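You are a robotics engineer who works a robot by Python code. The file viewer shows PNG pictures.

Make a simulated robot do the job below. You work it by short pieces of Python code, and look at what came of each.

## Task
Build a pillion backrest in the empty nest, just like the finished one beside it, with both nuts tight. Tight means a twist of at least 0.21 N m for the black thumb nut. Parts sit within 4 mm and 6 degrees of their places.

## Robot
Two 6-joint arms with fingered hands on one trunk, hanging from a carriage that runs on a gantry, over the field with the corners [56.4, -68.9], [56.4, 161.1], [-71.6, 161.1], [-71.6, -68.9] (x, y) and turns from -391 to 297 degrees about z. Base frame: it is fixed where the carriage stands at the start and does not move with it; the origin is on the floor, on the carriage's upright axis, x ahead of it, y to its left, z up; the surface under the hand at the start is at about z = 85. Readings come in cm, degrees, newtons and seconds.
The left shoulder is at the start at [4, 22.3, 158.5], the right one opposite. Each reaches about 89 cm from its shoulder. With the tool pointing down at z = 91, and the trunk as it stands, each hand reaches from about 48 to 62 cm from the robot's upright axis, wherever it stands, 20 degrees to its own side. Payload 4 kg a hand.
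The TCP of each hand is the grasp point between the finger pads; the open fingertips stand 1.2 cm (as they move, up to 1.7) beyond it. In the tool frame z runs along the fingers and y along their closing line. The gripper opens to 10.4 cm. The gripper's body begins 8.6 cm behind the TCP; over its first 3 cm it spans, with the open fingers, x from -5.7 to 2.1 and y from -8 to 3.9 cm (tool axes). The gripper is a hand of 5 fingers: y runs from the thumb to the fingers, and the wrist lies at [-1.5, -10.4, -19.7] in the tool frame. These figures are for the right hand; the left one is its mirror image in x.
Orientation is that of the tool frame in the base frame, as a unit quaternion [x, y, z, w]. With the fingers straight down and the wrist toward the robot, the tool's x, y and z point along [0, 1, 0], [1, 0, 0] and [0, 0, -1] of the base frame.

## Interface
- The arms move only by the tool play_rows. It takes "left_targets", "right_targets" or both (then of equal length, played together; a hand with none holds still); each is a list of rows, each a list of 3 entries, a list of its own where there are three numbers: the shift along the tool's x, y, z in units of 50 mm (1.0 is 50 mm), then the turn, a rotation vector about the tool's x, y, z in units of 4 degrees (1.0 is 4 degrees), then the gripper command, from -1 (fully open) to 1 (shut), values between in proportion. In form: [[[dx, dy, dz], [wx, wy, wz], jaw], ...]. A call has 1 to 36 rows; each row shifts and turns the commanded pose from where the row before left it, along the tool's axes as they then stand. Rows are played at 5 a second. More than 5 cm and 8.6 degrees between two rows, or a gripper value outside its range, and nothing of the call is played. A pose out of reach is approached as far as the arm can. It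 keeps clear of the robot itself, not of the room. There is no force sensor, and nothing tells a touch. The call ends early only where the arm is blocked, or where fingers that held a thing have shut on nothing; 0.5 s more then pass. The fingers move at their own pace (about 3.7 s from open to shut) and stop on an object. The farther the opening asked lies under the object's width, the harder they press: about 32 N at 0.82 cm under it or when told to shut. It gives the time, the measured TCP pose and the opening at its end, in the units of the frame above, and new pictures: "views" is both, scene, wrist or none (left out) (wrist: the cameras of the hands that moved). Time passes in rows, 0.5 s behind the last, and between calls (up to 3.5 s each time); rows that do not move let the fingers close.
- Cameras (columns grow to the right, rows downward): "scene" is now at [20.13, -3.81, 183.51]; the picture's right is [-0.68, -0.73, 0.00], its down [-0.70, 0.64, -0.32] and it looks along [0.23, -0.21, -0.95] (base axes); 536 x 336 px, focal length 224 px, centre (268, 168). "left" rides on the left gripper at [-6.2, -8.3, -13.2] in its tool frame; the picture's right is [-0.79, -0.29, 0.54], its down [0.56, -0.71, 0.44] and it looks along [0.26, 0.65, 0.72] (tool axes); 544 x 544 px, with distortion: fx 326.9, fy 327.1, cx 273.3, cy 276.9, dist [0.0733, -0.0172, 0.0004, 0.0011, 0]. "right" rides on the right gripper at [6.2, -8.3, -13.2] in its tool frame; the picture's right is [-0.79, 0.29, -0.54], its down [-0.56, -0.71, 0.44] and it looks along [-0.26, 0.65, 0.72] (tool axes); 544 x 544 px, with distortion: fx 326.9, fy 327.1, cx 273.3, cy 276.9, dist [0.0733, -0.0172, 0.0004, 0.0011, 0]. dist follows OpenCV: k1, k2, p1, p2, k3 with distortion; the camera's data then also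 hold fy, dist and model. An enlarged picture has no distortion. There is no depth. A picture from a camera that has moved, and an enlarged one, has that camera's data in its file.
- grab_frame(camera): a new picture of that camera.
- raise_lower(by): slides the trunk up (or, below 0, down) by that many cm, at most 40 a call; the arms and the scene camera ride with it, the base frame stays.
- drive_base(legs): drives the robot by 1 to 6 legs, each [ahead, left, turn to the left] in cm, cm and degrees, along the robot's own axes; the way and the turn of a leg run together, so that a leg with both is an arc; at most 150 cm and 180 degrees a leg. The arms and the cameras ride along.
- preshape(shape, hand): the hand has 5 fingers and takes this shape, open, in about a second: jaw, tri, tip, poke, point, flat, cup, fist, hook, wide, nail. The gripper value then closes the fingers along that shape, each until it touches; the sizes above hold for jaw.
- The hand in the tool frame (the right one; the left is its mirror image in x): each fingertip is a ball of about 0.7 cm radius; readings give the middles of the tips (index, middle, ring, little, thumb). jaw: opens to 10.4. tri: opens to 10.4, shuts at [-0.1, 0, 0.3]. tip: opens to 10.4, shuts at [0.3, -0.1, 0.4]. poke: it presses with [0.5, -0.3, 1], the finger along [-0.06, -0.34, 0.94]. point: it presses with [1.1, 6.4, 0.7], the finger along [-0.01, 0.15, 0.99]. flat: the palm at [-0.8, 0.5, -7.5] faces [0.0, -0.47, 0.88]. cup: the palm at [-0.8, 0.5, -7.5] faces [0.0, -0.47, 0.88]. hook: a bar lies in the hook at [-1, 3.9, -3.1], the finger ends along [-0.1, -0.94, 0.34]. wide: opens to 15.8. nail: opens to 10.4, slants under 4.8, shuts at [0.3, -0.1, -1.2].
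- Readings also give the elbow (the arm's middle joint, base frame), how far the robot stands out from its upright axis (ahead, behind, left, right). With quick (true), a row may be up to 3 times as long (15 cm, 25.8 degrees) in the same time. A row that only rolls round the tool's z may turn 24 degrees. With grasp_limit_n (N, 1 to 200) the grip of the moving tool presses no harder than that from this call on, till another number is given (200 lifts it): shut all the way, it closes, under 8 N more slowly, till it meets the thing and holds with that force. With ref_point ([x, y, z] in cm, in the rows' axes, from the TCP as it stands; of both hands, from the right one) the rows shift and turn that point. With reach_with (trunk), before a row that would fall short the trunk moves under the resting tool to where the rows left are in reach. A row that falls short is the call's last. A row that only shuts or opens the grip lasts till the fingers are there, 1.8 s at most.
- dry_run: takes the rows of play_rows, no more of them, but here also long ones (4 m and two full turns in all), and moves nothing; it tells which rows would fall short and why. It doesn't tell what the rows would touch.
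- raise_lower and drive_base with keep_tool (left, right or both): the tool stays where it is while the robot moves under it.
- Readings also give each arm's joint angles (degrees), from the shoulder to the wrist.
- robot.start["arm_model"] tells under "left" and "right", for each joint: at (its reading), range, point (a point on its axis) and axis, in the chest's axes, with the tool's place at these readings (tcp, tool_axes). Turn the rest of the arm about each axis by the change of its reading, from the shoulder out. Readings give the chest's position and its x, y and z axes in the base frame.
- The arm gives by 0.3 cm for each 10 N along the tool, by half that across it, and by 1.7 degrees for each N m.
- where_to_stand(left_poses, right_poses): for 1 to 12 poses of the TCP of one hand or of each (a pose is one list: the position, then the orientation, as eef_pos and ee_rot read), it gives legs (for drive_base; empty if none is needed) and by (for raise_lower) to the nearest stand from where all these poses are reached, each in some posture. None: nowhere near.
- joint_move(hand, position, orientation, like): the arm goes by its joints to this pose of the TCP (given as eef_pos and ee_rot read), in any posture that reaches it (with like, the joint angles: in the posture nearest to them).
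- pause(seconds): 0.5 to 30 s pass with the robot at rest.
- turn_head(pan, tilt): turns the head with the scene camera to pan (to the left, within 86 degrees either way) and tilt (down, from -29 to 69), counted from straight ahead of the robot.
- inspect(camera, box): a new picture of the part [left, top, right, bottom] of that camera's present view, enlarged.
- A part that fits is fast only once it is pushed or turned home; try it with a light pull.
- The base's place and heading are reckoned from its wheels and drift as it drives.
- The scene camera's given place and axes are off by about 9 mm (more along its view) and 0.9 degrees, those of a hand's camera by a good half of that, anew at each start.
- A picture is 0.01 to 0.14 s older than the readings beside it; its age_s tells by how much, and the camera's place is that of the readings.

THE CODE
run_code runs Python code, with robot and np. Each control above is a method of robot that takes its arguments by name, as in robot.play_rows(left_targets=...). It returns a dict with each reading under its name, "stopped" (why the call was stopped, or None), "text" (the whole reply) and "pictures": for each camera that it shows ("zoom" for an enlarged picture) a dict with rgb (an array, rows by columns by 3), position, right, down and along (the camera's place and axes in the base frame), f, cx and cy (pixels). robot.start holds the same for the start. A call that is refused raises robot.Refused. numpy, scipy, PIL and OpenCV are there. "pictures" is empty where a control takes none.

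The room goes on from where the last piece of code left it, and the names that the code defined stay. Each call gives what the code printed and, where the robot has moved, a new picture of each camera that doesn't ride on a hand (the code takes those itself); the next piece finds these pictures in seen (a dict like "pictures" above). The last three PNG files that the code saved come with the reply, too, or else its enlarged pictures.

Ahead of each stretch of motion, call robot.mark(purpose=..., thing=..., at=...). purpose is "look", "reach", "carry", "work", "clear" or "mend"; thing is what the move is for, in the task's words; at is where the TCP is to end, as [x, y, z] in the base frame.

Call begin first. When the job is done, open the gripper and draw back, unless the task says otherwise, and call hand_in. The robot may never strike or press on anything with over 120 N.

Request:
begin()

```text
The code runs in /workdir/runs/start0.
time_s: 0.0
left_eef_pos: [63.95, 3.24, 106.5]
left_ee_rot: [0.706, 0.708, 0.002, -0.001]
left_width: 10.37
left_shape: jaw
left_fingertips: [[-1.1, 5.8, 0.31], [1.01, 5.97, 0.43], [3.1, 5.95, 0.03], [5.44, 5.47, -1.77], [0.04, -5.88, 0.14]]
left_joint angles: [30.6, -12.3, 0.0, 56.4, 163.9, 50.9, -171.1]
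left_elbow: [23.66, 15.11, 131.02]
right_eef_pos: [37.35, -44.66, 116.0]
right_ee_rot: [0.707, 0.707, 0.001, 0.0]
right_width: 10.36
right_shape: jaw
right_fingertips: [[1.09, 5.83, 0.34], [-0.97, 5.9, 0.37], [-3.09, 5.87, -0.01], [-5.61, 5.5, -1.84], [0.04, -5.94, 0.16]]
right_joint angles: [-42.4, 72.2, 0.0, 120.3, 17.8, -34.9, 57.1]
right_elbow: [-0.88, -55.01, 148.65]
trunk travel left (down, up): [-75.8, 4.2]
robot x, y, heading: [0.4, 0.18, -0.0]
stands out: [71.5, 9.4, 28.9, 62.8]
chest position: [0.02, -0.04, 158.42]
chest axes: [[1.0, 0.0, 0.0], [0.0, 1.0, 0.0], [0.0, 0.0, 1.0]]
head pan, tilt: [-42.7, 71.5]
at 0 s; pictures: scene
```

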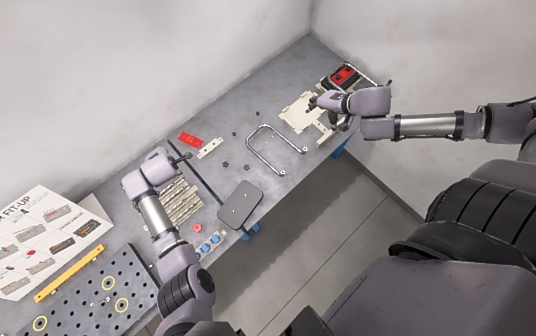

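```python
from PIL import Image
import cv2, json
print(robot.start.keys())
print(json.dumps(robot.start['arm_model'],default=str)[:3000])
for i,b in enumerate([[270,50,390,150],[165,100,315,200],[150,160,280,270]]):
    r=robot.inspect(camera='scene',box=b)
    p=r['pictures']['zoom']; print({k:v for k,v in p.items() if k!='rgb'},p['rgb'].shape)
    Image.fromarray(p['rgb']).save(f'z{i}.png')
```

```text
dict_keys(['stopped', 'text', 'time_s', 'left_eef_pos', 'left_ee_rot', 'left_width', 'left_shape', 'left_fingertips', 'left_joint angles', 'left_elbow', 'right_eef_pos', 'right_ee_rot', 'right_width', 'right_shape', 'right_fingertips', 'right_joint angles', 'right_elbow', 'trunk travel left (down, up)', 'robot x, y, heading', 'stands out', 'chest position', 'chest axes', 'head pan, tilt', 'pictures', 'arm_model'])
{"left": {"at": [30.63, -12.28, 0.0, 56.37, 163.86, 50.94, -171.07], "range": [[-66.0, 170.0], [-23.0, 147.0], [0.0, 0.0], [2.0, 144.0], [-164.0, 164.0], [-115.0, 115.0], [-172.0, 172.0]], "point": [[4.0, 15.24, 0.0], [4.0, 22.3, 0.0], [9.14, 20.1, -8.68], [23.73, 14.98, -27.39], [33.35, 13.28, -30.78], [53.43, 4.63, -32.25], [56.75, 4.65, -36.65]], "axis": [[0.0, -1.0, 0.0], [0.8605, 0.0, 0.5094], [0.0, 0.0, 0.0], [-0.1083, -0.9771, 0.183], [-0.9922, 0.1178, 0.0415], [0.1213, 0.9878, 0.0972], [-0.6022, -0.0046, 0.7983]], "slides": [false, false, false, false, false, false, false], "tcp": [63.89, 3.23, -51.98], "tool_axes": [[-0.0026, 1.0, 0.0038], [1.0, 0.0026, 0.0005], [0.0005, 0.0038, -1.0]]}, "right": {"at": [-42.38, 72.2, 0.0, 120.34, 17.85, -34.93, 57.12], "range": [[-66.0, 170.0], [-23.0, 147.0], [0.0, 0.0], [2.0, 144.0], [-164.0, 164.0], [-115.0, 115.0], [-172.0, 172.0]], "point": [[4.0, -15.23, 0.0], [4.0, -22.3, 0.0], [1.87, -32.13, -2.33], [-0.85, -55.07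, -9.81], [7.07, -52.8, -16.05], [26.84, -46.1, -22.71], [30.15, -46.09, -27.11]], "axis": [[0.0, -1.0, 0.0], [-0.7387, 0.0, 0.6741], [0.0, 0.0, 0.0], [0.6418, -0.3056, 0.7033], [0.7416, 0.4809, -0.4677], [0.6708, -0.5428, 0.5054], [0.6018, 0.0001, -0.7986]], "slides": [false, false, false, false, false, false, false], "tcp": [37.28, -44.59, -42.44], "tool_axes": [[-0.0001, 1.0, 0.0], [1.0, 0.0001, 0.0], [0.0, 0.0, -1.0]]}}
{'position': array([ 20.13,  -3.81, 183.51]), 'right': array([-0.6783, -0.7348,  0.    ]), 'down': array([-0.697 ,  0.6434, -0.3165]), 'along': array([ 0.2326, -0.2147, -0.9486]), 'f': 754.1, 'cx': 59.7, 'cy': 396.5, 'age_s': 0.073} (336, 536, 3)
{'position': array([ 20.13,  -3.81, 183.51]), 'right': array([-0.6783, -0.7348,  0.    ]), 'down': array([-0.697 ,  0.6434, -0.3165]), 'along': array([ 0.2326, -0.2147, -0.9486]), 'f': 754.1, 'cx': 362.1, 'cy': 228.5, 'age_s': 0.073} (336, 536, 3)
{'position': array([ 20.13,  -3.81, 183.51]), 'right': array([-0.6783, -0.7348,  0.    ]), 'down': array([-0.697 ,  0.6434, -0.3165]), 'along': array([ 0.2326, -0.2147, -0.9486]), 'f': 685.5, 'cx': 429.9, 'cy': 24.4, 'age_s': 0.073} (336, 536, 3)
at 0 s; pictures: z0.png, z1.png, z2.png
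```

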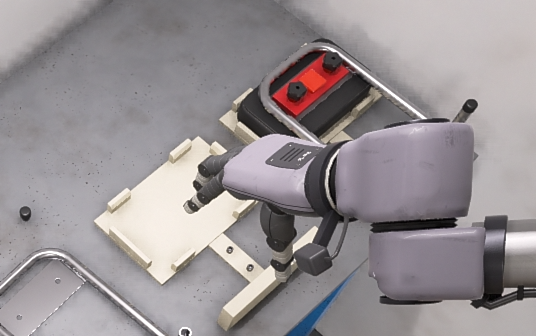

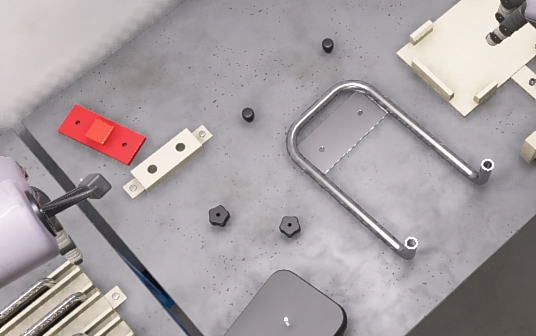

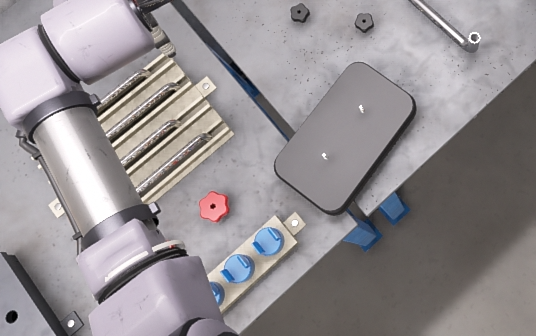

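```python
def zoom(box,name,cam='scene',scale=2):
    r=robot.inspect(camera=cam,box=box)
    p=r['pictures']['zoom']
    im=Image.fromarray(p['rgb']); im=im.resize((im.width*scale,im.height*scale),Image.LANCZOS); im.save(name+'.png')
    return p
Z={}
Z['a']=zoom([318,56,398,106],'a')
Z['b']=zoom([240,118,330,180],'b')
Z['c']=zoom([170,120,250,175],'c')
```

```text
at 0 s; pictures: a.png, b.png, c.png
```

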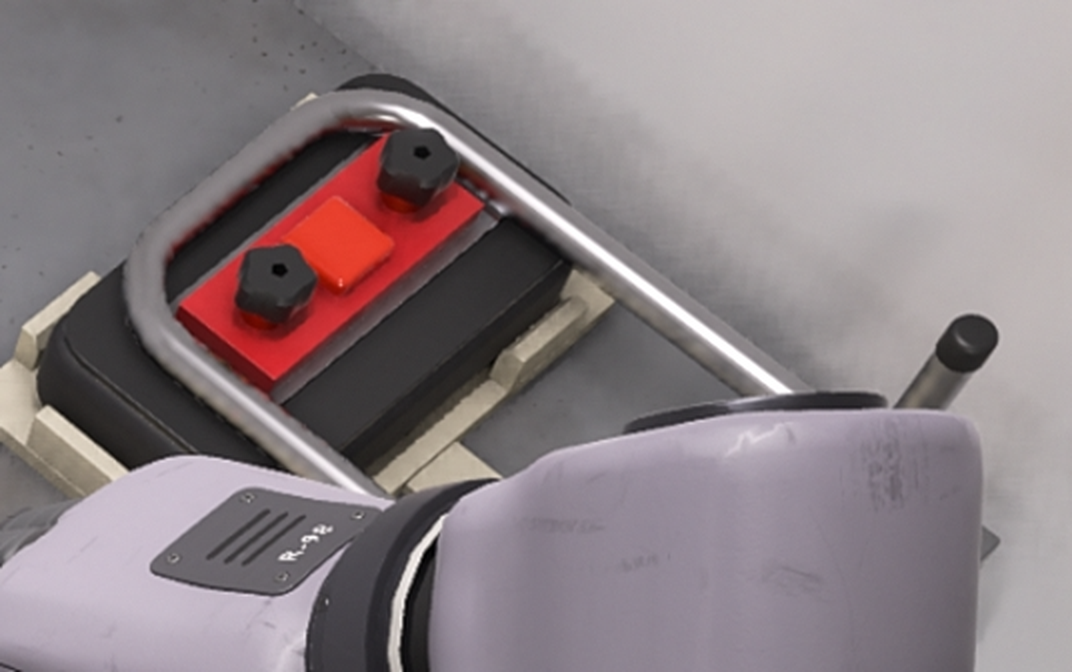

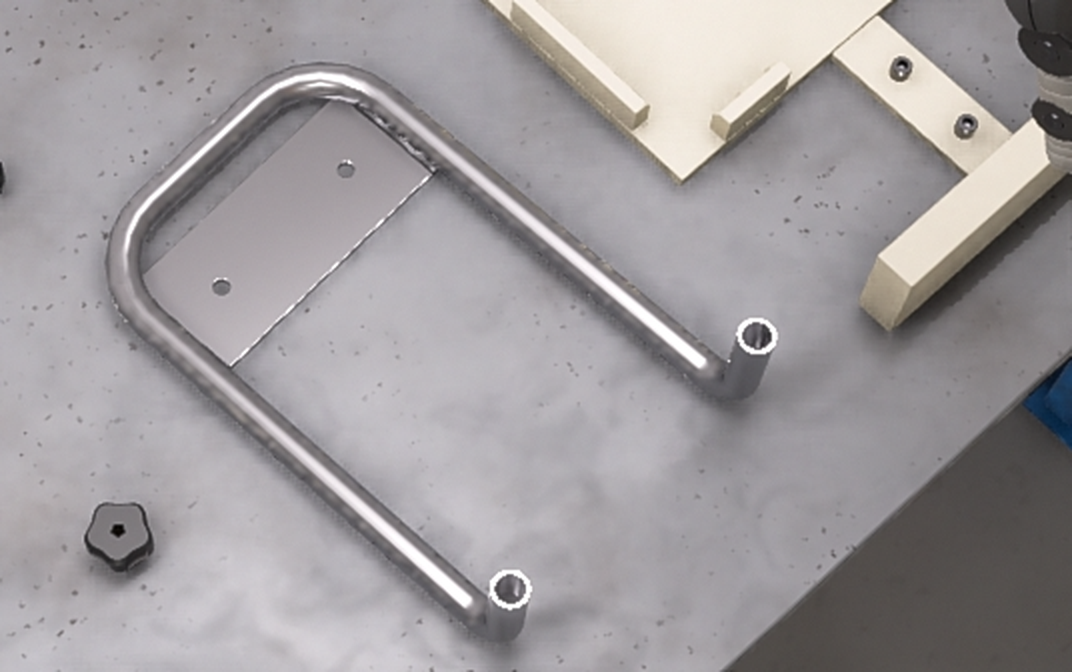

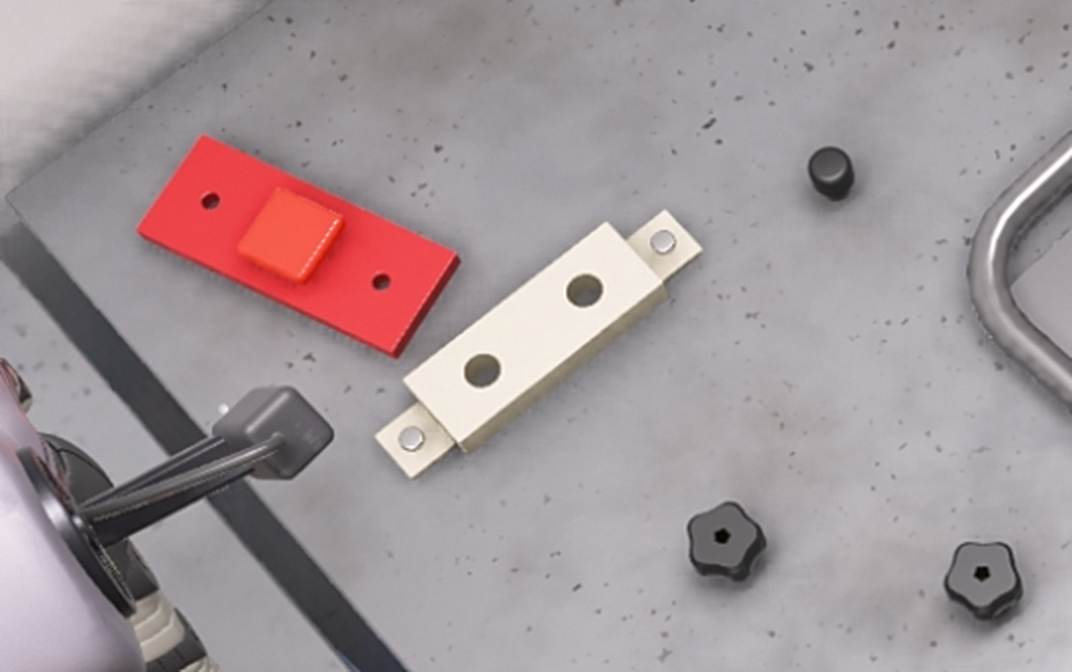

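```python
def grab(cam,name=None,scale=2):
    r=robot.grab_frame(camera=cam)
    p=r['pictures'][cam]
    if name:
        im=Image.fromarray(p['rgb']); im=im.resize((im.width*scale,im.height*scale),Image.LANCZOS); im.save(name+'.png')
    return p
Z['r0']=grab('right','a'); Z['l0']=grab('left','b')
print({k:v for k,v in Z['r0'].items() if k!='rgb'})
Z['s0']=grab('scene')
Z['d']=zoom([200,175,290,235],'c')
```

```text
{'position': array([ 28.96, -38.52, 129.23]), 'right': array([ 0.2891, -0.7878,  0.5439]), 'down': array([-0.7057, -0.5593, -0.435 ]), 'along': array([ 0.6469, -0.2581, -0.7176]), 'f': 326.9, 'cx': 273.3, 'cy': 276.9, 'fy': 327.1, 'dist': array([ 0.0733, -0.0172,  0.0004,  0.0011,  0.    ]), 'model': 'radial', 'age_s': 0.08}
at 0 s; pictures: a.png, b.png, c.png
```

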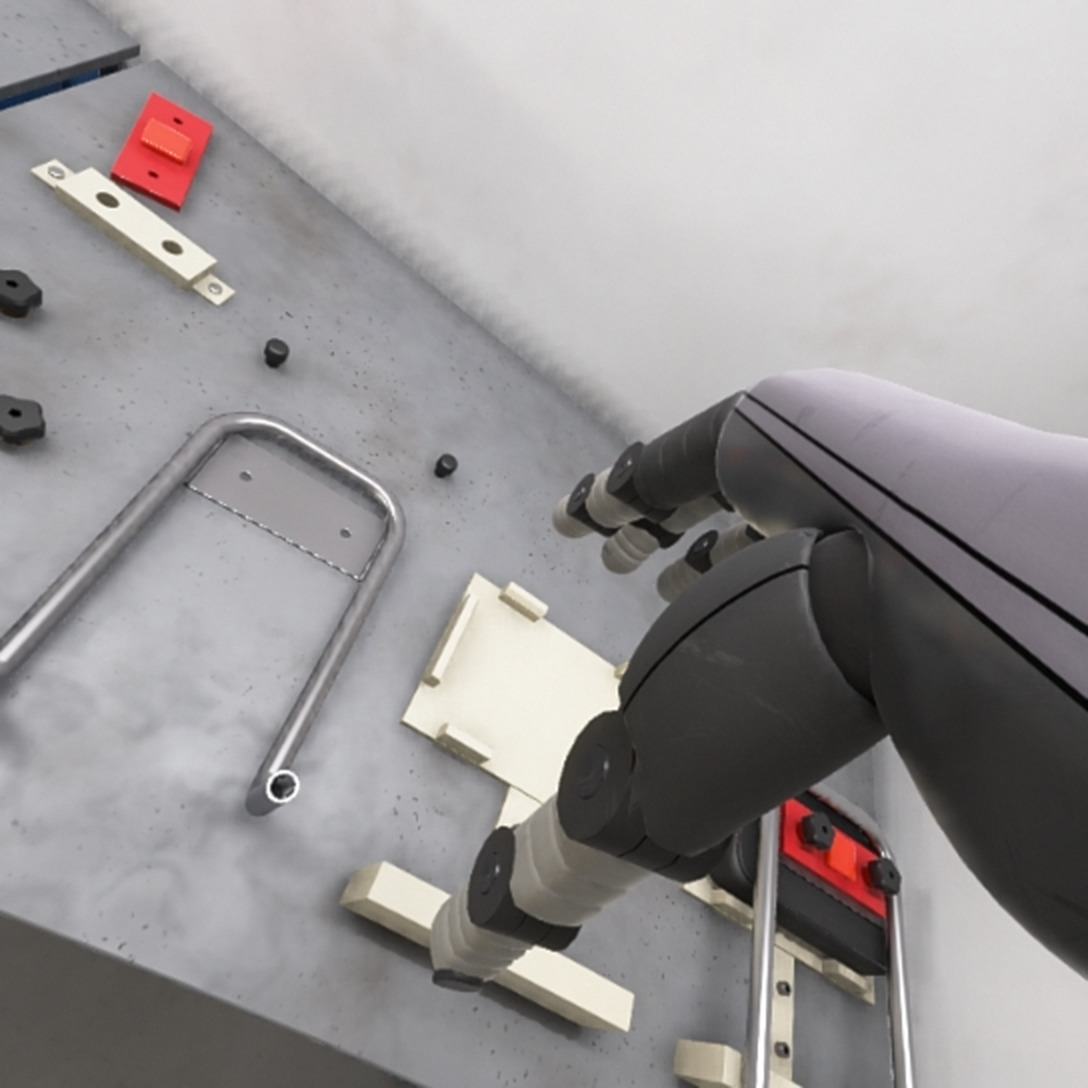

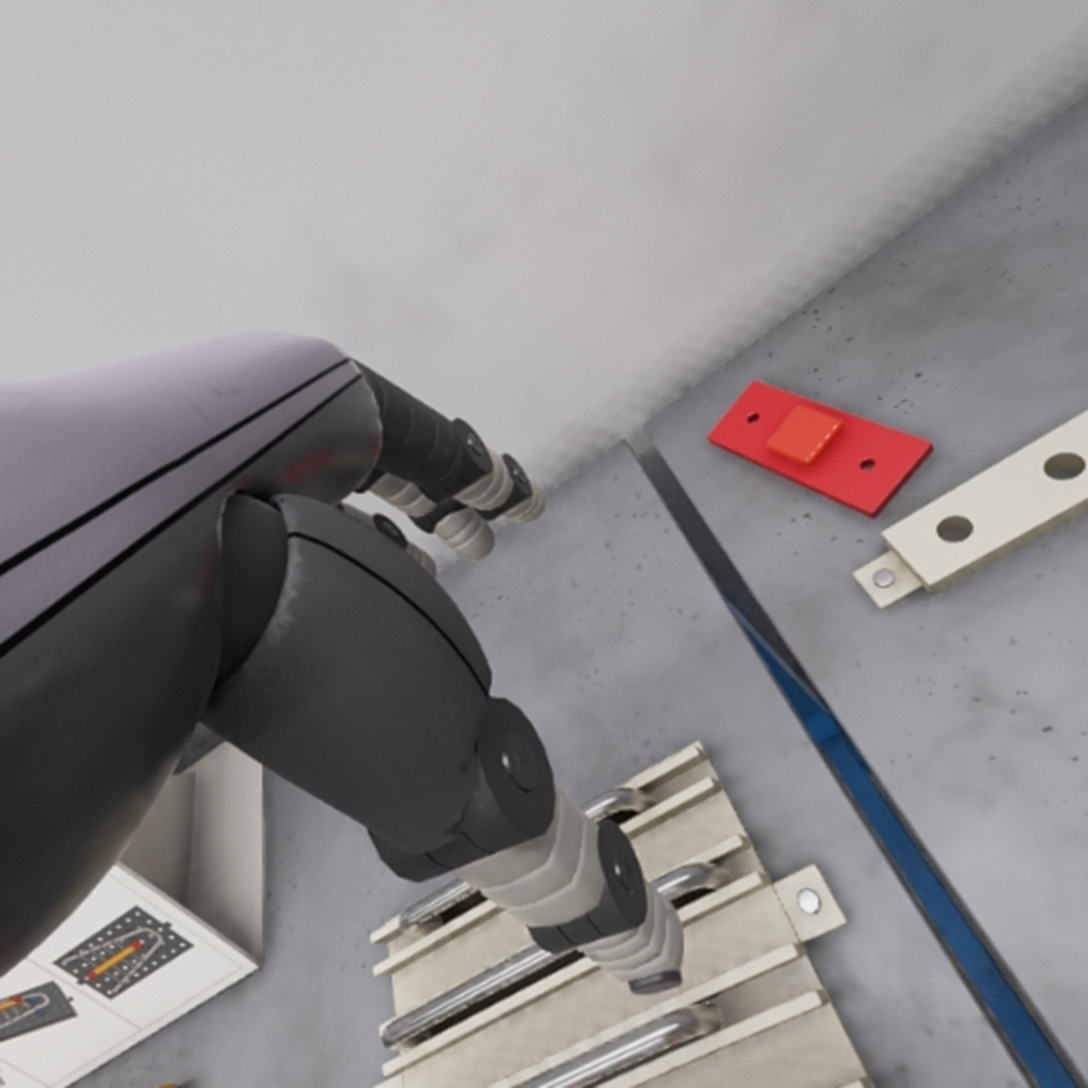

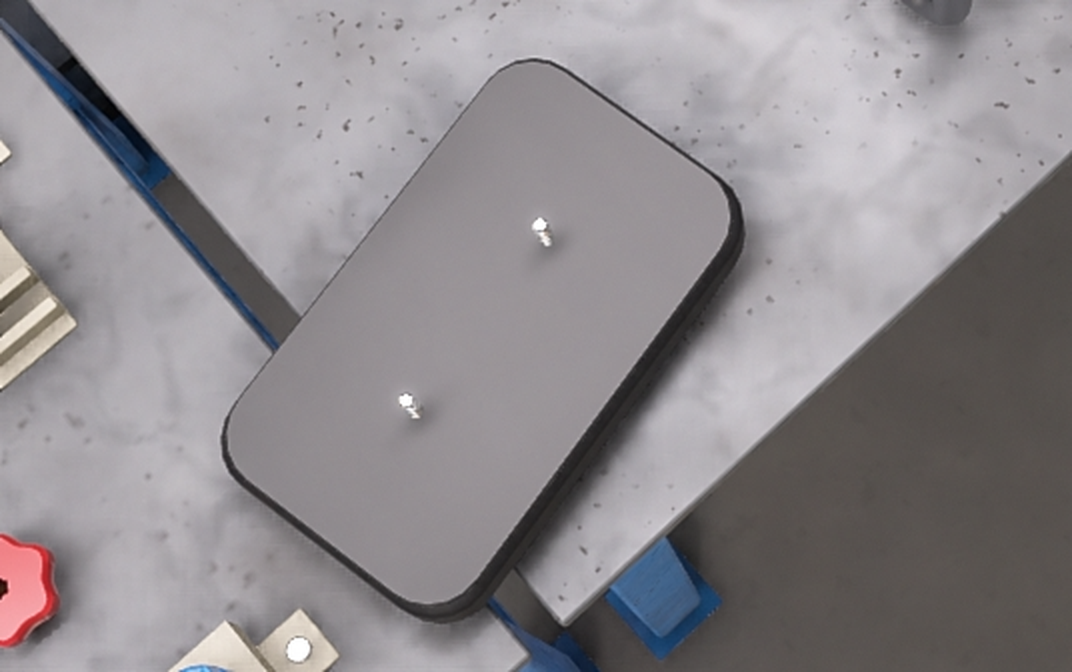

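```python
from scipy.spatial.transform import Rotation as Rot
np.set_printoptions(precision=2,suppress=True,linewidth=150)
def ray(p,u,v,s=2):
    u=(u+0.5)/s-0.5; v=(v+0.5)/s-0.5
    if p.get('dist') is not None:
        K=np.array([[p['f'],0,p['cx']],[0,p.get('fy',p['f']),p['cy']],[0,0,1.]])
        x,y=cv2.undistortPoints(np.array([[[u,v]]],float),K,np.array(p['dist'],float))[0,0]
    else:
        x=(u-p['cx'])/p['f']; y=(v-p['cy'])/p.get('fy',p['f'])
    d=np.array(p['along'])+x*np.array(p['right'])+y*np.array(p['down'])
    return np.array(p['position'],float),d/np.linalg.norm(d)
def onz(p,u,v,z,s=2):
    o,d=ray(p,u,v,s); return o+d*(z-o[2])/d[2]
def tri(*obs):
    A=np.zeros((3,3));b=np.zeros(3);rs=[]
    for ob in obs:
        o,d=ray(*ob);M=np.eye(3)-np.outer(d,d);A+=M;b+=M@o;rs.append((o,M))
    X=np.linalg.solve(A,b)
    return X,round(max(np.linalg.norm(M@(X-o)) for o,M in rs),2)
def proj(p,X,s=2):
    X=np.atleast_2d(X)-np.array(p['position'])
    z=X@np.array(p['along']);x=X@np.array(p['right'])/z;y=X@np.array(p['down'])/z
    if p.get('dist') is not None:
        k1,k2,p1,p2,k3=p['dist'];r2=x*x+y*y;k=1+k1*r2+k2*r2**2+k3*r2**3
        x,y=x*k+2*p1*x*y+p2*(r2+2*x*x),y*k+p1*(r2+2*y*y)+2*p2*x*y
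    return (np.c_[x*p['f']+p['cx'],y*p.get('fy',p['f'])+p['cy']]+0.5)*s-0.5
print('redhole1',tri((Z['c'],210,201),(Z['r0'],178,120),(Z['l0'],752,417)))
print('redhole2',tri((Z['c'],381,282),(Z['r0'],153,175),(Z['l0'],867,464)))
print('redhole1 lr',tri((Z['r0'],178,120),(Z['l0'],752,417)))
print('redhole2 lr',tri((Z['r0'],153,175),(Z['l0'],867,464)))
print('screw',tri((Z['c'],411,438),(Z['r0'],56,173),(Z['l0'],883,578)))
print('hoophole1',tri((Z['b'],221,287),(Z['r0'],245,476)))
print('hoophole2',tri((Z['b'],346,169),(Z['r0'],346,533)))
print('tube end2',tri((Z['b'],757,336),(Z['r0'],283,787)))
print('nut1',tri((Z['c'],722,536),(Z['r0'],13,284)))
print('nut2',tri((Z['c'],982,573),(Z['r0'],16,413)))
print('cap1',tri((Z['c'],829,163),(Z['r0'],277,346)))
print('nest corner',tri((Z['b'],682,180),(Z['r0'],402,719)))
print('fin nut1',tri((Z['a'],279,270),(Z['r0'],819,830)))
print('fin nut2',tri((Z['a'],421,152),(Z['r0'],888,876)))
for z in (85,88,89): print(z,[onz(Z['d'],*q,z) for q in [(545,243),(414,414),(520,38),(748,205),(428,632),(205,450)]])
```

```text
redhole1 (array([84.49, -7.14, 85.85]), np.float64(0.88))
redhole2 (array([ 77.28, -10.  ,  85.44]), np.float64(0.84))
redhole1 lr (array([85.47, -7.15, 85.48]), np.float64(0.38))
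redhole2 lr (array([ 77.9 , -10.09,  85.32]), np.float64(0.33))
screw (array([71.42, -6.83, 84.93]), np.float64(0.78))
hoophole1 (array([ 57.46, -30.23,  84.93]), np.float64(0.49))
hoophole2 (array([ 57.82, -38.18,  85.3 ]), np.float64(0.51))
tube end2 (array([ 38.62, -43.39,  90.72]), np.float64(0.48))
nut1 (array([ 59.19, -12.92,  86.52]), np.float64(0.49))
nut2 (array([ 51.51, -19.12,  86.41]), np.float64(0.5))
cap1 (array([ 68.08, -25.84,  86.93]), np.float64(0.4))
nest corner (array([ 46.88, -48.33,  86.48]), np.float64(0.51))
fin nut1 (array([ 53.66, -81.28,  93.78]), np.float64(0.35))
fin nut2 (array([ 53.8 , -89.41,  93.56]), np.float64(0.36))
85 [array([41.13, -9.76, 85.  ]), array([39.51, -1.63, 85.  ]), array([ 48.2 , -14.54,  85.  ]), array([ 36.8, -16.7,  85. ]), array([32.9 ,  3.22, 85.  ]), array([43.92,  5.18, 85.  ])]
88 [array([40.49, -9.58, 88.  ]), array([38.92, -1.7 , 88.  ]), array([ 47.34, -14.21,  88.  ]), array([ 36.3 , -16.31,  88.  ]), array([32.51,  3.  , 88.  ]), array([43.2 ,  4.91, 88.  ])]
89 [array([40.28, -9.52, 89.  ]), array([38.72, -1.72, 89.  ]), array([ 47.06, -14.1 ,  89.  ]), array([ 36.13, -16.18,  89.  ]), array([32.38,  2.93, 89.  ]), array([42.96,  4.82, 89.  ])]
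at 0 s; pictures: none, as the robot has not moved
```

```python
Z['ra']=zoom([330,380,480,530],'a','right')
Z['rb']=zoom([120,150,240,270],'b','right')
Z['rc']=zoom([0,125,110,235],'c','right')
```

```text
at 0 s; pictures: a.png, b.png, c.png
```

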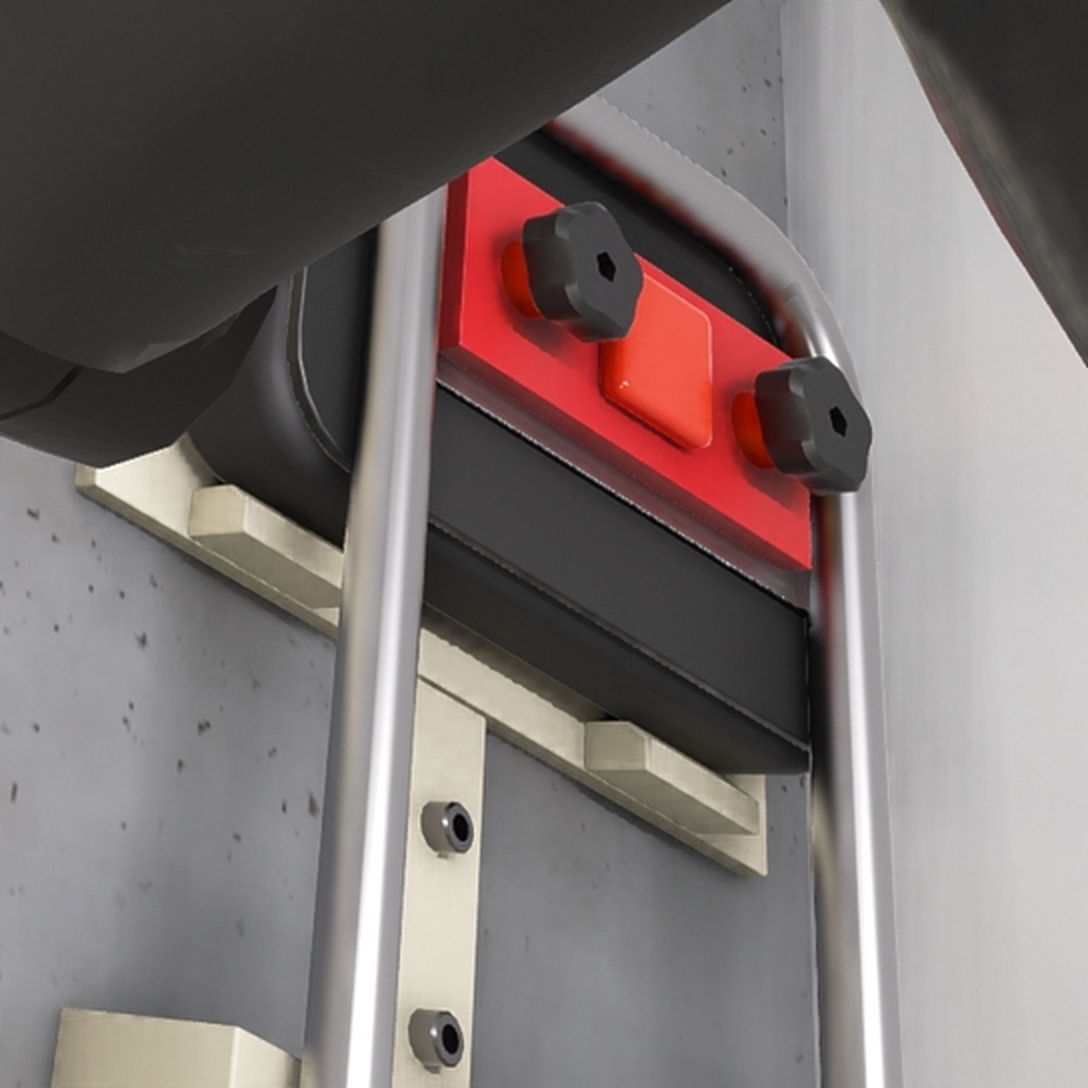

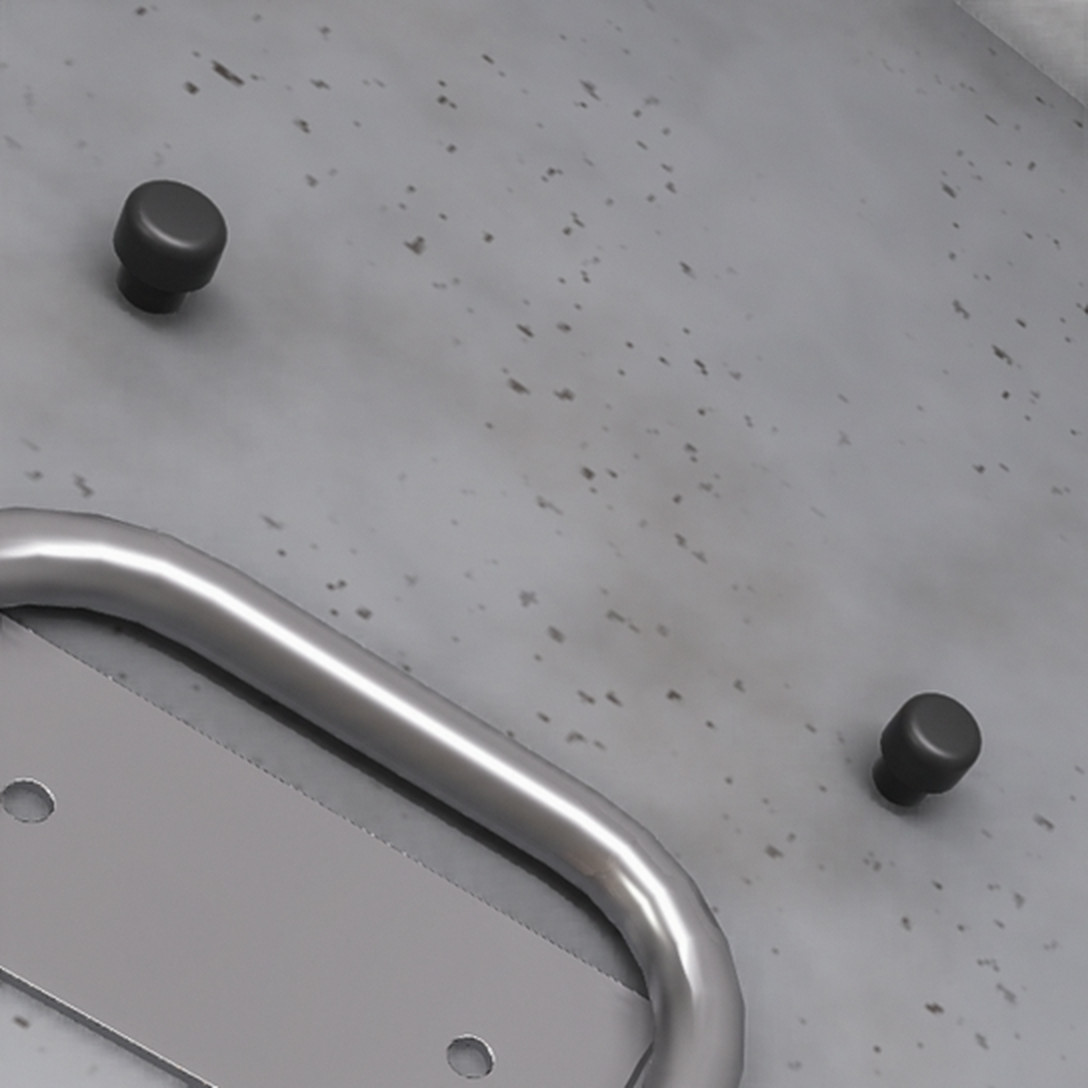

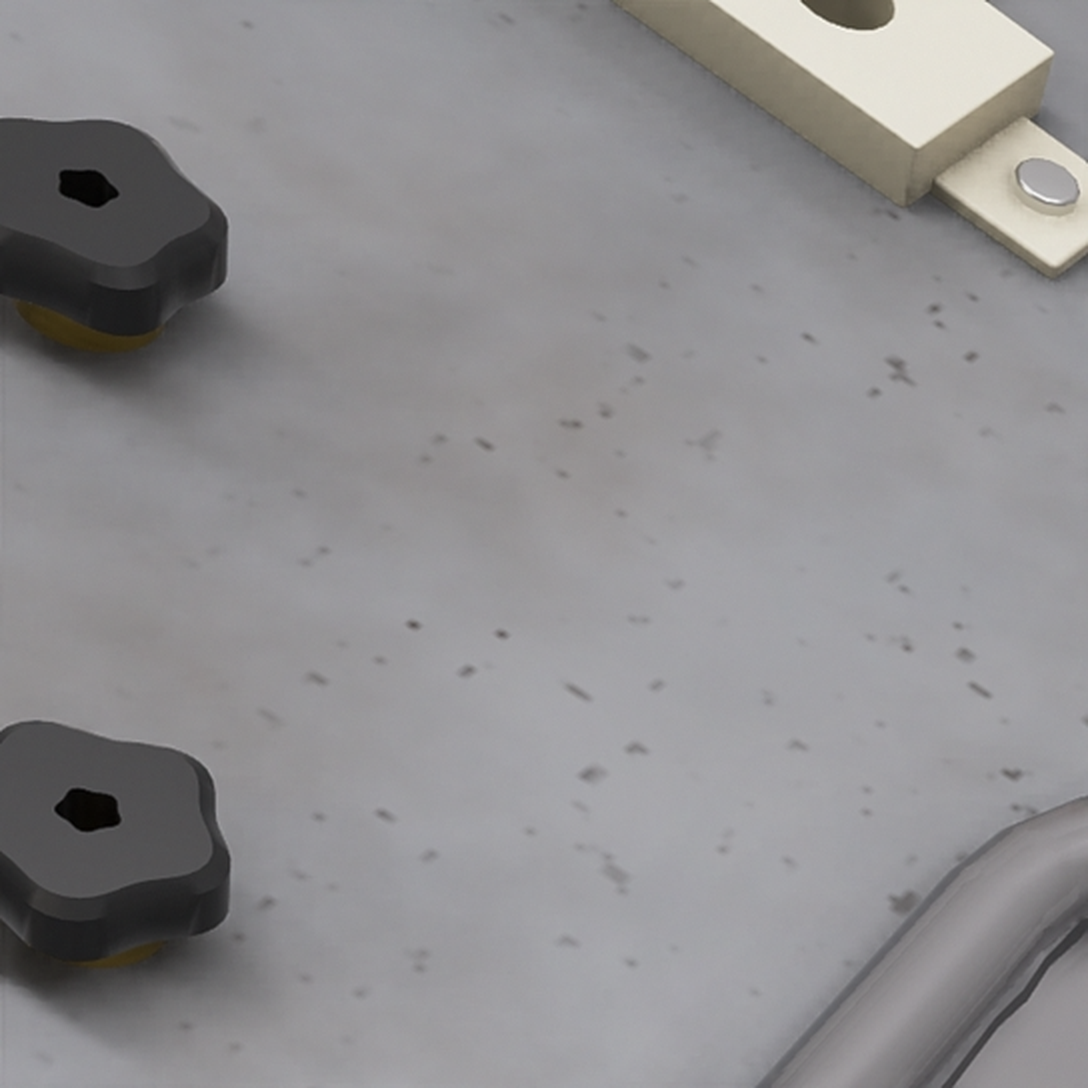

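```python
from scipy.optimize import least_squares
AM=robot.start['arm_model']
IDX=[0,1,3,4,5,6]
def rotm(a,t):
    K=np.array([[0,-a[2],a[1]],[a[2],0,-a[0]],[-a[1],a[0],0]]);return np.eye(3)+np.sin(t)*K+(1-np.cos(t))*K@K
MD={h:dict(at=np.array(AM[h]['at']),pt=np.array(AM[h]['point']),ax=np.array([np.array(a)/max(np.linalg.norm(a),1e-9) for a in AM[h]['axis']]),rg=np.array(AM[h]['range']),tcp=np.array(AM[h]['tcp']),R=Rot.from_matrix(np.array(AM[h]['tool_axes']).T).as_matrix()) for h in AM}
def fk(h,q,jac=False):
    m=MD[h];R=np.eye(3);t=np.zeros(3);P=[];A=[]
    for i in IDX:
        p=R@m['pt'][i]+t;a=R@m['ax'][i];P.append(p);A.append(a)
        Q=rotm(a,np.radians(q[i]-m['at'][i]));R=Q@R;t=Q@(t-p)+p
    x=R@m['tcp']+t;Rt=R@m['R']
    if jac: return x,Rt,np.array(P),np.array(A)
    return x,Rt
def ik(h,x,Rt,q0,it=60):
    q=np.array(q0,float);m=MD[h]
    for k in range(it):
        p,R,P,A=fk(h,q,True)
        e=np.r_[x-p,20*Rot.from_matrix(Rt@R.T).as_rotvec()]
        if np.linalg.norm(e)<0.02: return q,0
        J=np.r_[np.cross(A,p-P).T,20*A.T]
        d=np.linalg.solve(J.T@J+0.5*np.eye(6),J.T@e);d*=min(1,0.4/np.abs(d).max())
        q[IDX]+=np.degrees(d);q=np.clip(q,m['rg'][:,0],m['rg'][:,1])
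    return q,np.linalg.norm(e)
R0=np.array([[0,1,0],[1,0,0],[0,0,-1.]]).T
def Rz(d): return rotm([0,0,1],np.radians(d))
def Rdown(yaw): return Rz(yaw)@R0
rng=np.random.default_rng(0)
def ikall(h,x,Rt,n=25):
    S=[]
    for i in range(n):
        q0=rng.uniform(MD[h]['rg'][:,0],MD[h]['rg'][:,1]+1e-9);q0[0]=rng.uniform(-40,60);q0[1]=rng.uniform(-10,80);q0[3]=rng.uniform(30,120)
        q,e=ik(h,x,Rt,q0)
        if e==0 and not any(np.abs(q-s).max()<3 for s in S): S.append(q)
    return S
for h in ('left','right'):
    print(h,fk(h,robot.start[h+'_joint angles'])[0])
    for s in ikall(h,MD[h]['tcp'],MD[h]['R']): print('  ',s)
# hoop measures
for q in [(510,590),(757,336)]: print('end',onz(Z['b'],*q,90.8))
for q in [(230,385),(440,578),(450,158),(680,345),(170,170),(260,100)]: print('tube',onz(Z['b'],*q,85.8))
for q in [(230,366),(437,171),(143,272),(328,101)]: print('plate',onz(Z['b'],*q,85.2))
for q in [(203,135),(458,254),(394,351),(137,230)]: print('red',onz(Z['c'],*q,85.6))
for q in [(280,186),(345,217),(303,277),(238,245)]: print('refl',onz(Z['c'],*q,86.4))
```

```text
left [ 63.88   3.19 -51.97]
   [  30.63  -12.28    0.     56.38  163.86   50.94 -171.07]
right [ 37.28 -44.62 -42.45]
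   [-51.16  83.44   0.   117.48   3.92 -27.75  79.96]
   [-42.64  72.52   0.   120.29  17.55 -34.67  57.68]
   [ -37.98   92.06    0.    108.39 -138.76   23.15 -126.74]
end [ 37.12 -28.06  90.8 ]
end [ 38.13 -43.19  90.8 ]
tube [ 52.96 -26.91  85.8 ]
tube [ 40.42 -27.57  85.8 ]
tube [ 54.44 -41.42  85.8 ]
tube [ 41.07 -42.55  85.8 ]
tube [ 62.48 -31.83  85.8 ]
tube [ 62.36 -37.13  85.8 ]
plate [ 53.83 -27.65  85.2 ]
plate [ 54.57 -40.78  85.2 ]
plate [ 59.79 -27.81  85.2 ]
plate [ 60.49 -39.57  85.2 ]
red [86.23 -8.34 85.6 ]
red [ 75.2  -12.62  85.6 ]
red [73.59 -8.27 85.6 ]
red [84.59 -3.97 85.6 ]
refl [81.82 -9.21 86.4 ]
refl [ 79.01 -10.27  86.4 ]
refl [78.05 -7.53 86.4 ]
refl [80.87 -6.49 86.4 ]
at 0 s; pictures: none, as the robot has not moved
```

```python
import time
def yawrange(h,x,q0,y0):
    out=[]
    for sg in (-1,1):
        q=q0;y=y0
        while abs(y-y0)<200:
            q2,e=ik(h,x,Rdown(y+sg*10),q,25)
            if e>0 or np.abs(q2-q).max()>45: break
            q=q2;y+=sg*10
        out.append(y)
    return out
t=time.time()
for dz in (-70,-60,-50,-42):
    print('dz',dz)
    for dx in (25,35,45,55):
        s=''
        for dy in (10,0,-10,-20,-30,-40):
            x=np.array([dx,dy,dz]);res=None
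            for y0 in (40,0,80):
                for q0 in ([0,30,0,80,90,30,0],[-10,40,0,90,0,-30,60],[-10,40,0,90,-90,30,-90]):
                    q,e=ik('right',x,Rdown(y0),q0,40)
                    if e==0:
                        r_=yawrange('right',x,q,y0)
                        if res is None or r_[1]-r_[0]>res[1]-res[0]: res=r_
                if res: break
            s+=f'{dy}:{str(res):14s}'
        print('  dx',dx,s)
print(time.time()-t)
```

```text
dz -70
  dx 25 10:[50, 110]     0:[30, 130]     -10:[-30, 180]    -20:[-160, 170]   -30:[-160, 170]   -40:[-160, 160]   
  dx 35 10:[50, 100]     0:[-10, 0]      -10:[-40, 160]    -20:[-150, 180]   -30:[-160, 160]   -40:[-160, 90]    
  dx 45 10:None          0:[30, 80]      -10:[-70, 90]     -20:[-90, 90]     -30:[-100, 70]    -40:[-100, 40]    
  dx 55 10:None          0:None          -10:[0, 10]       -20:[-30, 30]     -30:[-40, 10]     -40:None          
dz -60
  dx 25 10:None          0:[40, 120]     -10:[40, 140]     -20:[-30, 130]    -30:[-150, 130]   -40:[-150, 140]   
  dx 35 10:[80, 100]     0:[40, 130]     -10:[30, 180]     -20:[-60, 140]    -30:[-160, 140]   -40:[-160, 150]   
  dx 45 10:[60, 110]     0:[40, 130]     -10:[10, 150]     -20:[-150, 180]   -30:[-160, 160]   -40:[-160, 100]   
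  dx 55 10:None          0:[40, 80]      -10:[-70, 90]     -20:[-90, 80]     -30:[-100, 70]    -40:[-100, 50]    
dz -50
  dx 25 10:None          0:[60, 110]     -10:[30, 120]     -20:[10, 110]     -30:[-120, 120]   -40:[-120, 50]    
  dx 35 10:None          0:[60, 120]     -10:[30, 120]     -20:[0, 100]      -30:[-120, 110]   -40:[-120, 120]   
  dx 45 10:None          0:[50, 140]     -10:[40, 110]     -20:[-30, 110]    -30:[-130, 110]   -40:[-130, 110]   
  dx 55 10:[70, 90]      0:[50, 110]     -10:[10, 120]     -20:[-130, 120]   -30:[-140, 110]   -40:[-130, 80]    
dz -42
  dx 25 10:None          0:None          -10:[30, 100]     -20:[40, 120]     -30:[80, 130]     -40:None          
  dx 35 10:None          0:[70, 100]     -10:[30, 100]     -20:[10, 90]      -30:[-110, 110]   -40:[-100, 0]     
  dx 45 10:None          0:[60, 120]     -10:[30, 110]     -20:[-10, 90]     -30:[-110, 100]   -40:[-110, 100]   
  dx 55 10:[70, 110]     0:[50, 130]     -10:[30, 120]     -20:[-120, 100]   -30:[-120, 100]   -40:[-160, 110]   
5.4377264976501465
at 0 s; pictures: none, as the robot has not moved
```

```python
s=Z['s0']
print('bench corner',onz(s,310,33,85,1),'floor line',onz(s,350,155,0,1),onz(s,420,217,0,1))
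print('bench right edge',onz(Z['ra'],783,100,85),onz(Z['ra'],818,1000,85))
print('sign',onz(s,92,194,85,1),onz(s,113,224,85,1),tri((s,40,185,1),(Z['l0'],0,700))) 
def elbow(h,q): return fk(h,q,True)[2][2]
def show(h,x,yaw):
    print(h,x,yaw)
    for q in ikall(h,np.array(x,float),Rdown(yaw),40): print('   ',q.round(0),'elbow',elbow(h,q).round(0))
show('right',[39.5,-5,-70],11)
show('right',[39.5,-5,-60],11)
show('right',[42,-20,-68],11)
show('right',[42,-20,-58],11)
show('right',[42,-25,-68],0)
show('right',[42,-25,-58],0)
show('right',[40,5,-64],94)
show('right',[40,-19.5,-56],90)
show('left',[40,20,-64],-86)
show('left',[40,-4.5,-56],-90)
Z['n']=zoom([272,88,352,148],'a')
Z['sg']=zoom([0,170,160,310],'b')
```

```text
bench corner [ 88.34 -99.87  85.  ] floor line [  25.08 -106.48    0.  ] [ -48.22 -106.94    0.  ]
bench right edge [ 69.05 -99.78  85.  ] [  45.93 -100.15   85.  ]
sign [88.5 39.8 85. ] [70.67 39.66 85.  ] (array([ 91.06,  44.63, 102.59]), np.float64(1.14))
right [39.5, -5, -70] 11
    [ -5. -22.   0.  61. -29. -21.   4.] elbow [  4.  -9. -32.]
right [39.5, -5, -60] 11
right [42, -20, -68] 11
    [ -5.  -6.   0.  76.   3. -35. -16.] elbow [  4. -18. -34.]
    [  -5.    8.    0.   69. -153.   30.  153.] elbow [  4. -27. -34.]
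right [42, -20, -58] 11
    [-10.  -9.   0.  99.   1. -54. -16.] elbow [  1. -17. -34.]
    [  -9.   12.    0.   95. -160.   49.  167.] elbow [  2. -30. -34.]
right [42, -25, -68] 0
    [ -6.  -3.   0.  75.  -4. -32.   1.] elbow [  4. -21. -35.]
    [  -5.   13.    0.   71. -161.   29.  172.] elbow [  4. -30. -34.]
right [42, -25, -58] 0
    [-10.  -4.   0.  99.  -3. -51.  -1.] elbow [  1. -20. -34.]
right [40, 5, -64] 94
    [  14.  -12.    0.   49. -153.   67.   77.] elbow [ 15. -15. -32.]
right [40, -19.5, -56] 90
    [   6.   16.    0.   75. -127.   86.   81.] elbow [ 11. -32. -33.]
    [  5.   4.   0.  93.  42. -96. -85.] elbow [ 10. -25. -34.]
left [40, 20, -64] -86
    [  7.   4.   0.  76.  41. -83. -92.] elbow [ 11.  25. -34.]
    [   8.   14.    0.   57. -126.   73.   72.] elbow [ 12.  30. -33.]
left [40, -4.5, -56] -90
    [   7.  -14.    0.   74. -157.   81.   88.] elbow [ 11.  14. -33.]
at 0 s; pictures: a.png, b.png
```

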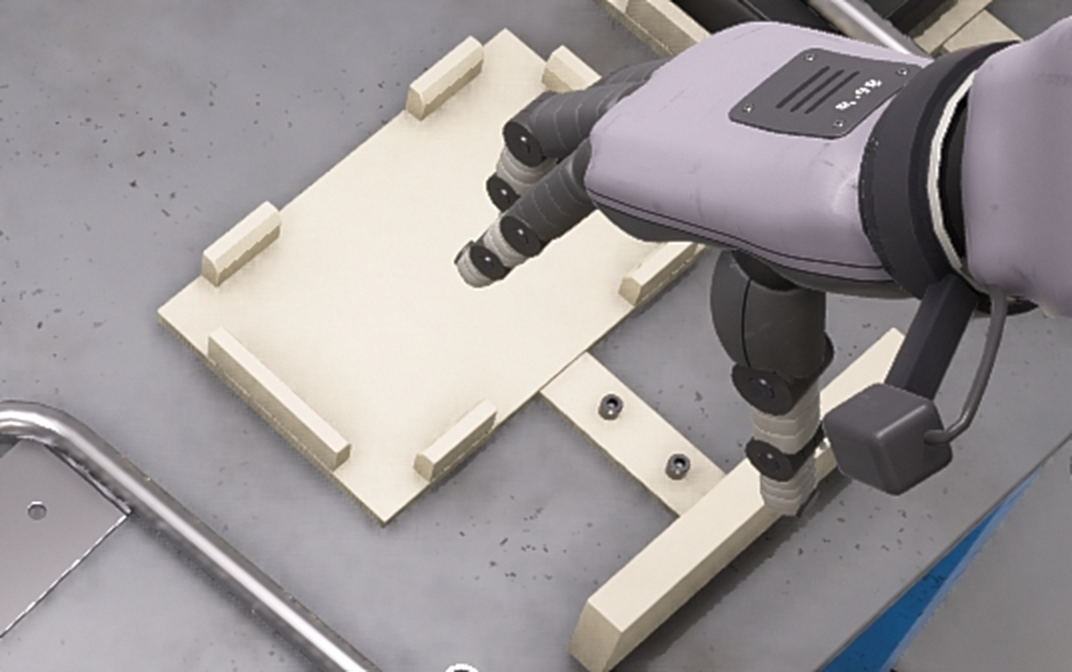

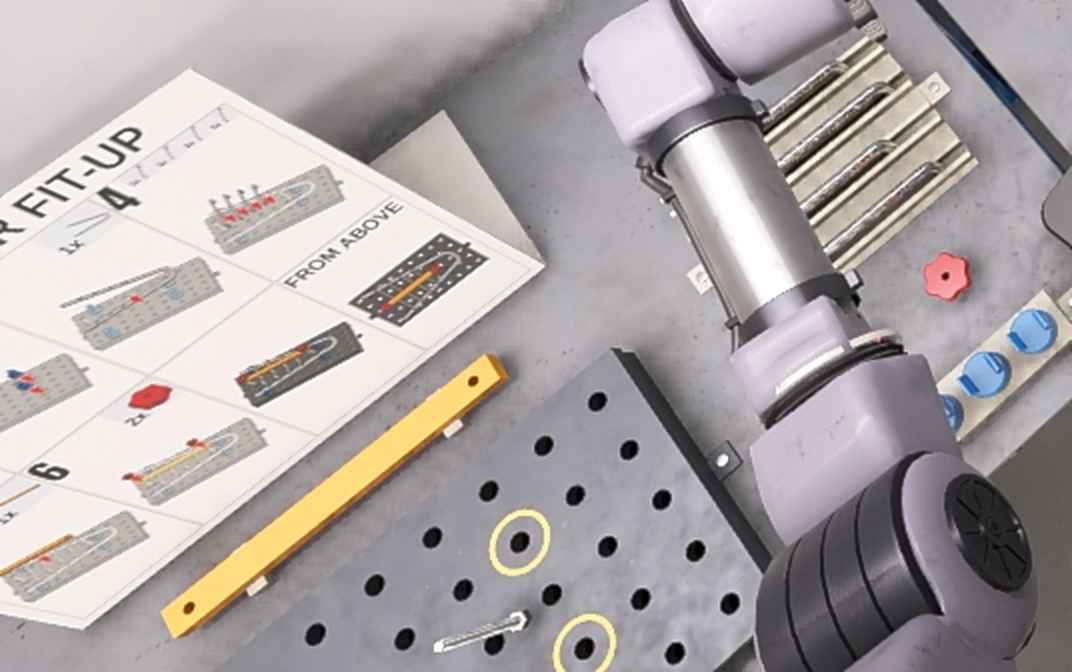

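```python
LOG=[]   # stored pictures with readings
STAND=[0]
last=dict(robot.start)
def upd(r):
    last.update({k:v for k,v in r.items() if k not in('pictures',)})
    return r
def pose(h,r=None):
    r=r or last
    return np.array(r[h+'_eef_pos'],float),Rot.from_quat(r[h+'_ee_rot']).as_matrix()
def tag(p,cam,r=None):
    r=r or last
    p['cam']=cam;p['stand']=STAND[0];p['rd']={k:v for k,v in r.items() if k not in('pictures','text','arm_model')};LOG.append(p);p['id']=len(LOG)-1
    return p
for k,p in Z.items(): tag(p,'right' if k[0]=='r' else 'left' if k[0]=='l' else 'scene',robot.start)
def save(p,name,scale=2):
    im=Image.fromarray(p['rgb']); im.resize((im.width*scale,im.height*scale),Image.LANCZOS).save(name+'.png')
def grab(cam,name=None):
    r=upd(robot.grab_frame(camera=cam));p=tag(r['pictures'][cam],cam)
    if name: save(p,name)
    return p
def zoom(box,name=None,cam='scene'):
    r=upd(robot.inspect(camera=cam,box=[int(round(b)) for b in box]));p=tag(r['pictures']['zoom'],cam)
    if name: save(p,name)
    return p
def zoomat(cam,X,size,name=None):
    g=upd(robot.grab_frame(camera=cam))['pictures'][cam];u,v=proj(g,X,1)[0];H,W=g['rgb'].shape[:2]
    w=size;h=size*H/W
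    u=np.clip(u,w/2,W-w/2);v=np.clip(v,h/2,H-h/2)
    return zoom([u-w/2,v-h/2,u+w/2,v+h/2],name,cam)
def ypr(R):
    yaw=np.degrees(np.arctan2(R[1,1],R[0,1]));t=Rot.from_matrix(R@Rdown(yaw).T).as_rotvec(degrees=True)
    return round(yaw,2),t[:2].round(2)
def st(h='right'):
    p,R=pose(h);print(h,'t',last['time_s'],'pos',p,'yaw/tilt',*ypr(R),'w',last[h+'_width'],'q',last[h+'_joint angles'],'stopped',last['stopped'],'base',last['robot x, y, heading'],'chest',last['chest position'])
def drive(dx,dy,dth=0,**k):
    r=upd(robot.drive_base(legs=[[float(dx),float(dy),float(dth)]],**k));STAND[0]+=1;return r
robot.mark(purpose='reach',thing='backrest pad',at=[39.7,-5.6,87.5])
r=drive(0,23);print(r['text'])
Z['s1']=grab('scene');Z['r1']=grab('right','a');Z['l1']=grab('left')
Z['s1pad']=zoomat('scene',[39.7,-5.6,88],90,'b')
Z['s1nest']=zoomat('scene',[48,-72,88],110,'c')
```

```text
time_s: 2.0
left_eef_pos: [63.8, 26.26, 106.51]
left_ee_rot: [0.707, 0.708, 0.002, -0.001]
left_width: 10.37
left_shape: jaw
left_fingertips: [[-1.1, 5.8, 0.31], [1.01, 5.97, 0.43], [3.1, 5.95, 0.03], [5.44, 5.47, -1.77], [0.04, -5.88, 0.14]]
left_joint angles: [30.6, -12.3, 0.0, 56.4, 163.9, 50.9, -171.1]
left_elbow: [23.79, 38.07, 131.22]
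right_eef_pos: [37.39, -21.53, 116.07]
right_ee_rot: [0.707, 0.707, 0.001, 0.0]
right_width: 10.36
right_shape: jaw
right_fingertips: [[1.09, 5.83, 0.34], [-0.97, 5.9, 0.37], [-3.09, 5.87, -0.01], [-5.61, 5.5, -1.84], [0.04, -5.94, 0.16]]
right_joint angles: [-42.4, 72.2, 0.0, 120.3, 17.8, -34.9, 57.1]
right_elbow: [-0.82, -31.99, 148.67]
trunk travel left (down, up): [-75.8, 4.2]
robot x, y, heading: [0.0, 22.88, 0.0]
stands out: [71.5, 9.4, 28.9, 62.8]
chest position: [0.02, 23.04, 158.41]
chest axes: [[1.0, 0.0, 0.0], [0.0, 1.0, 0.0001], [0.0, -0.0001, 1.0]]
head pan, tilt: [-42.7, 71.5]
at 2 s; pictures: scene, a.png, b.png, c.png
```

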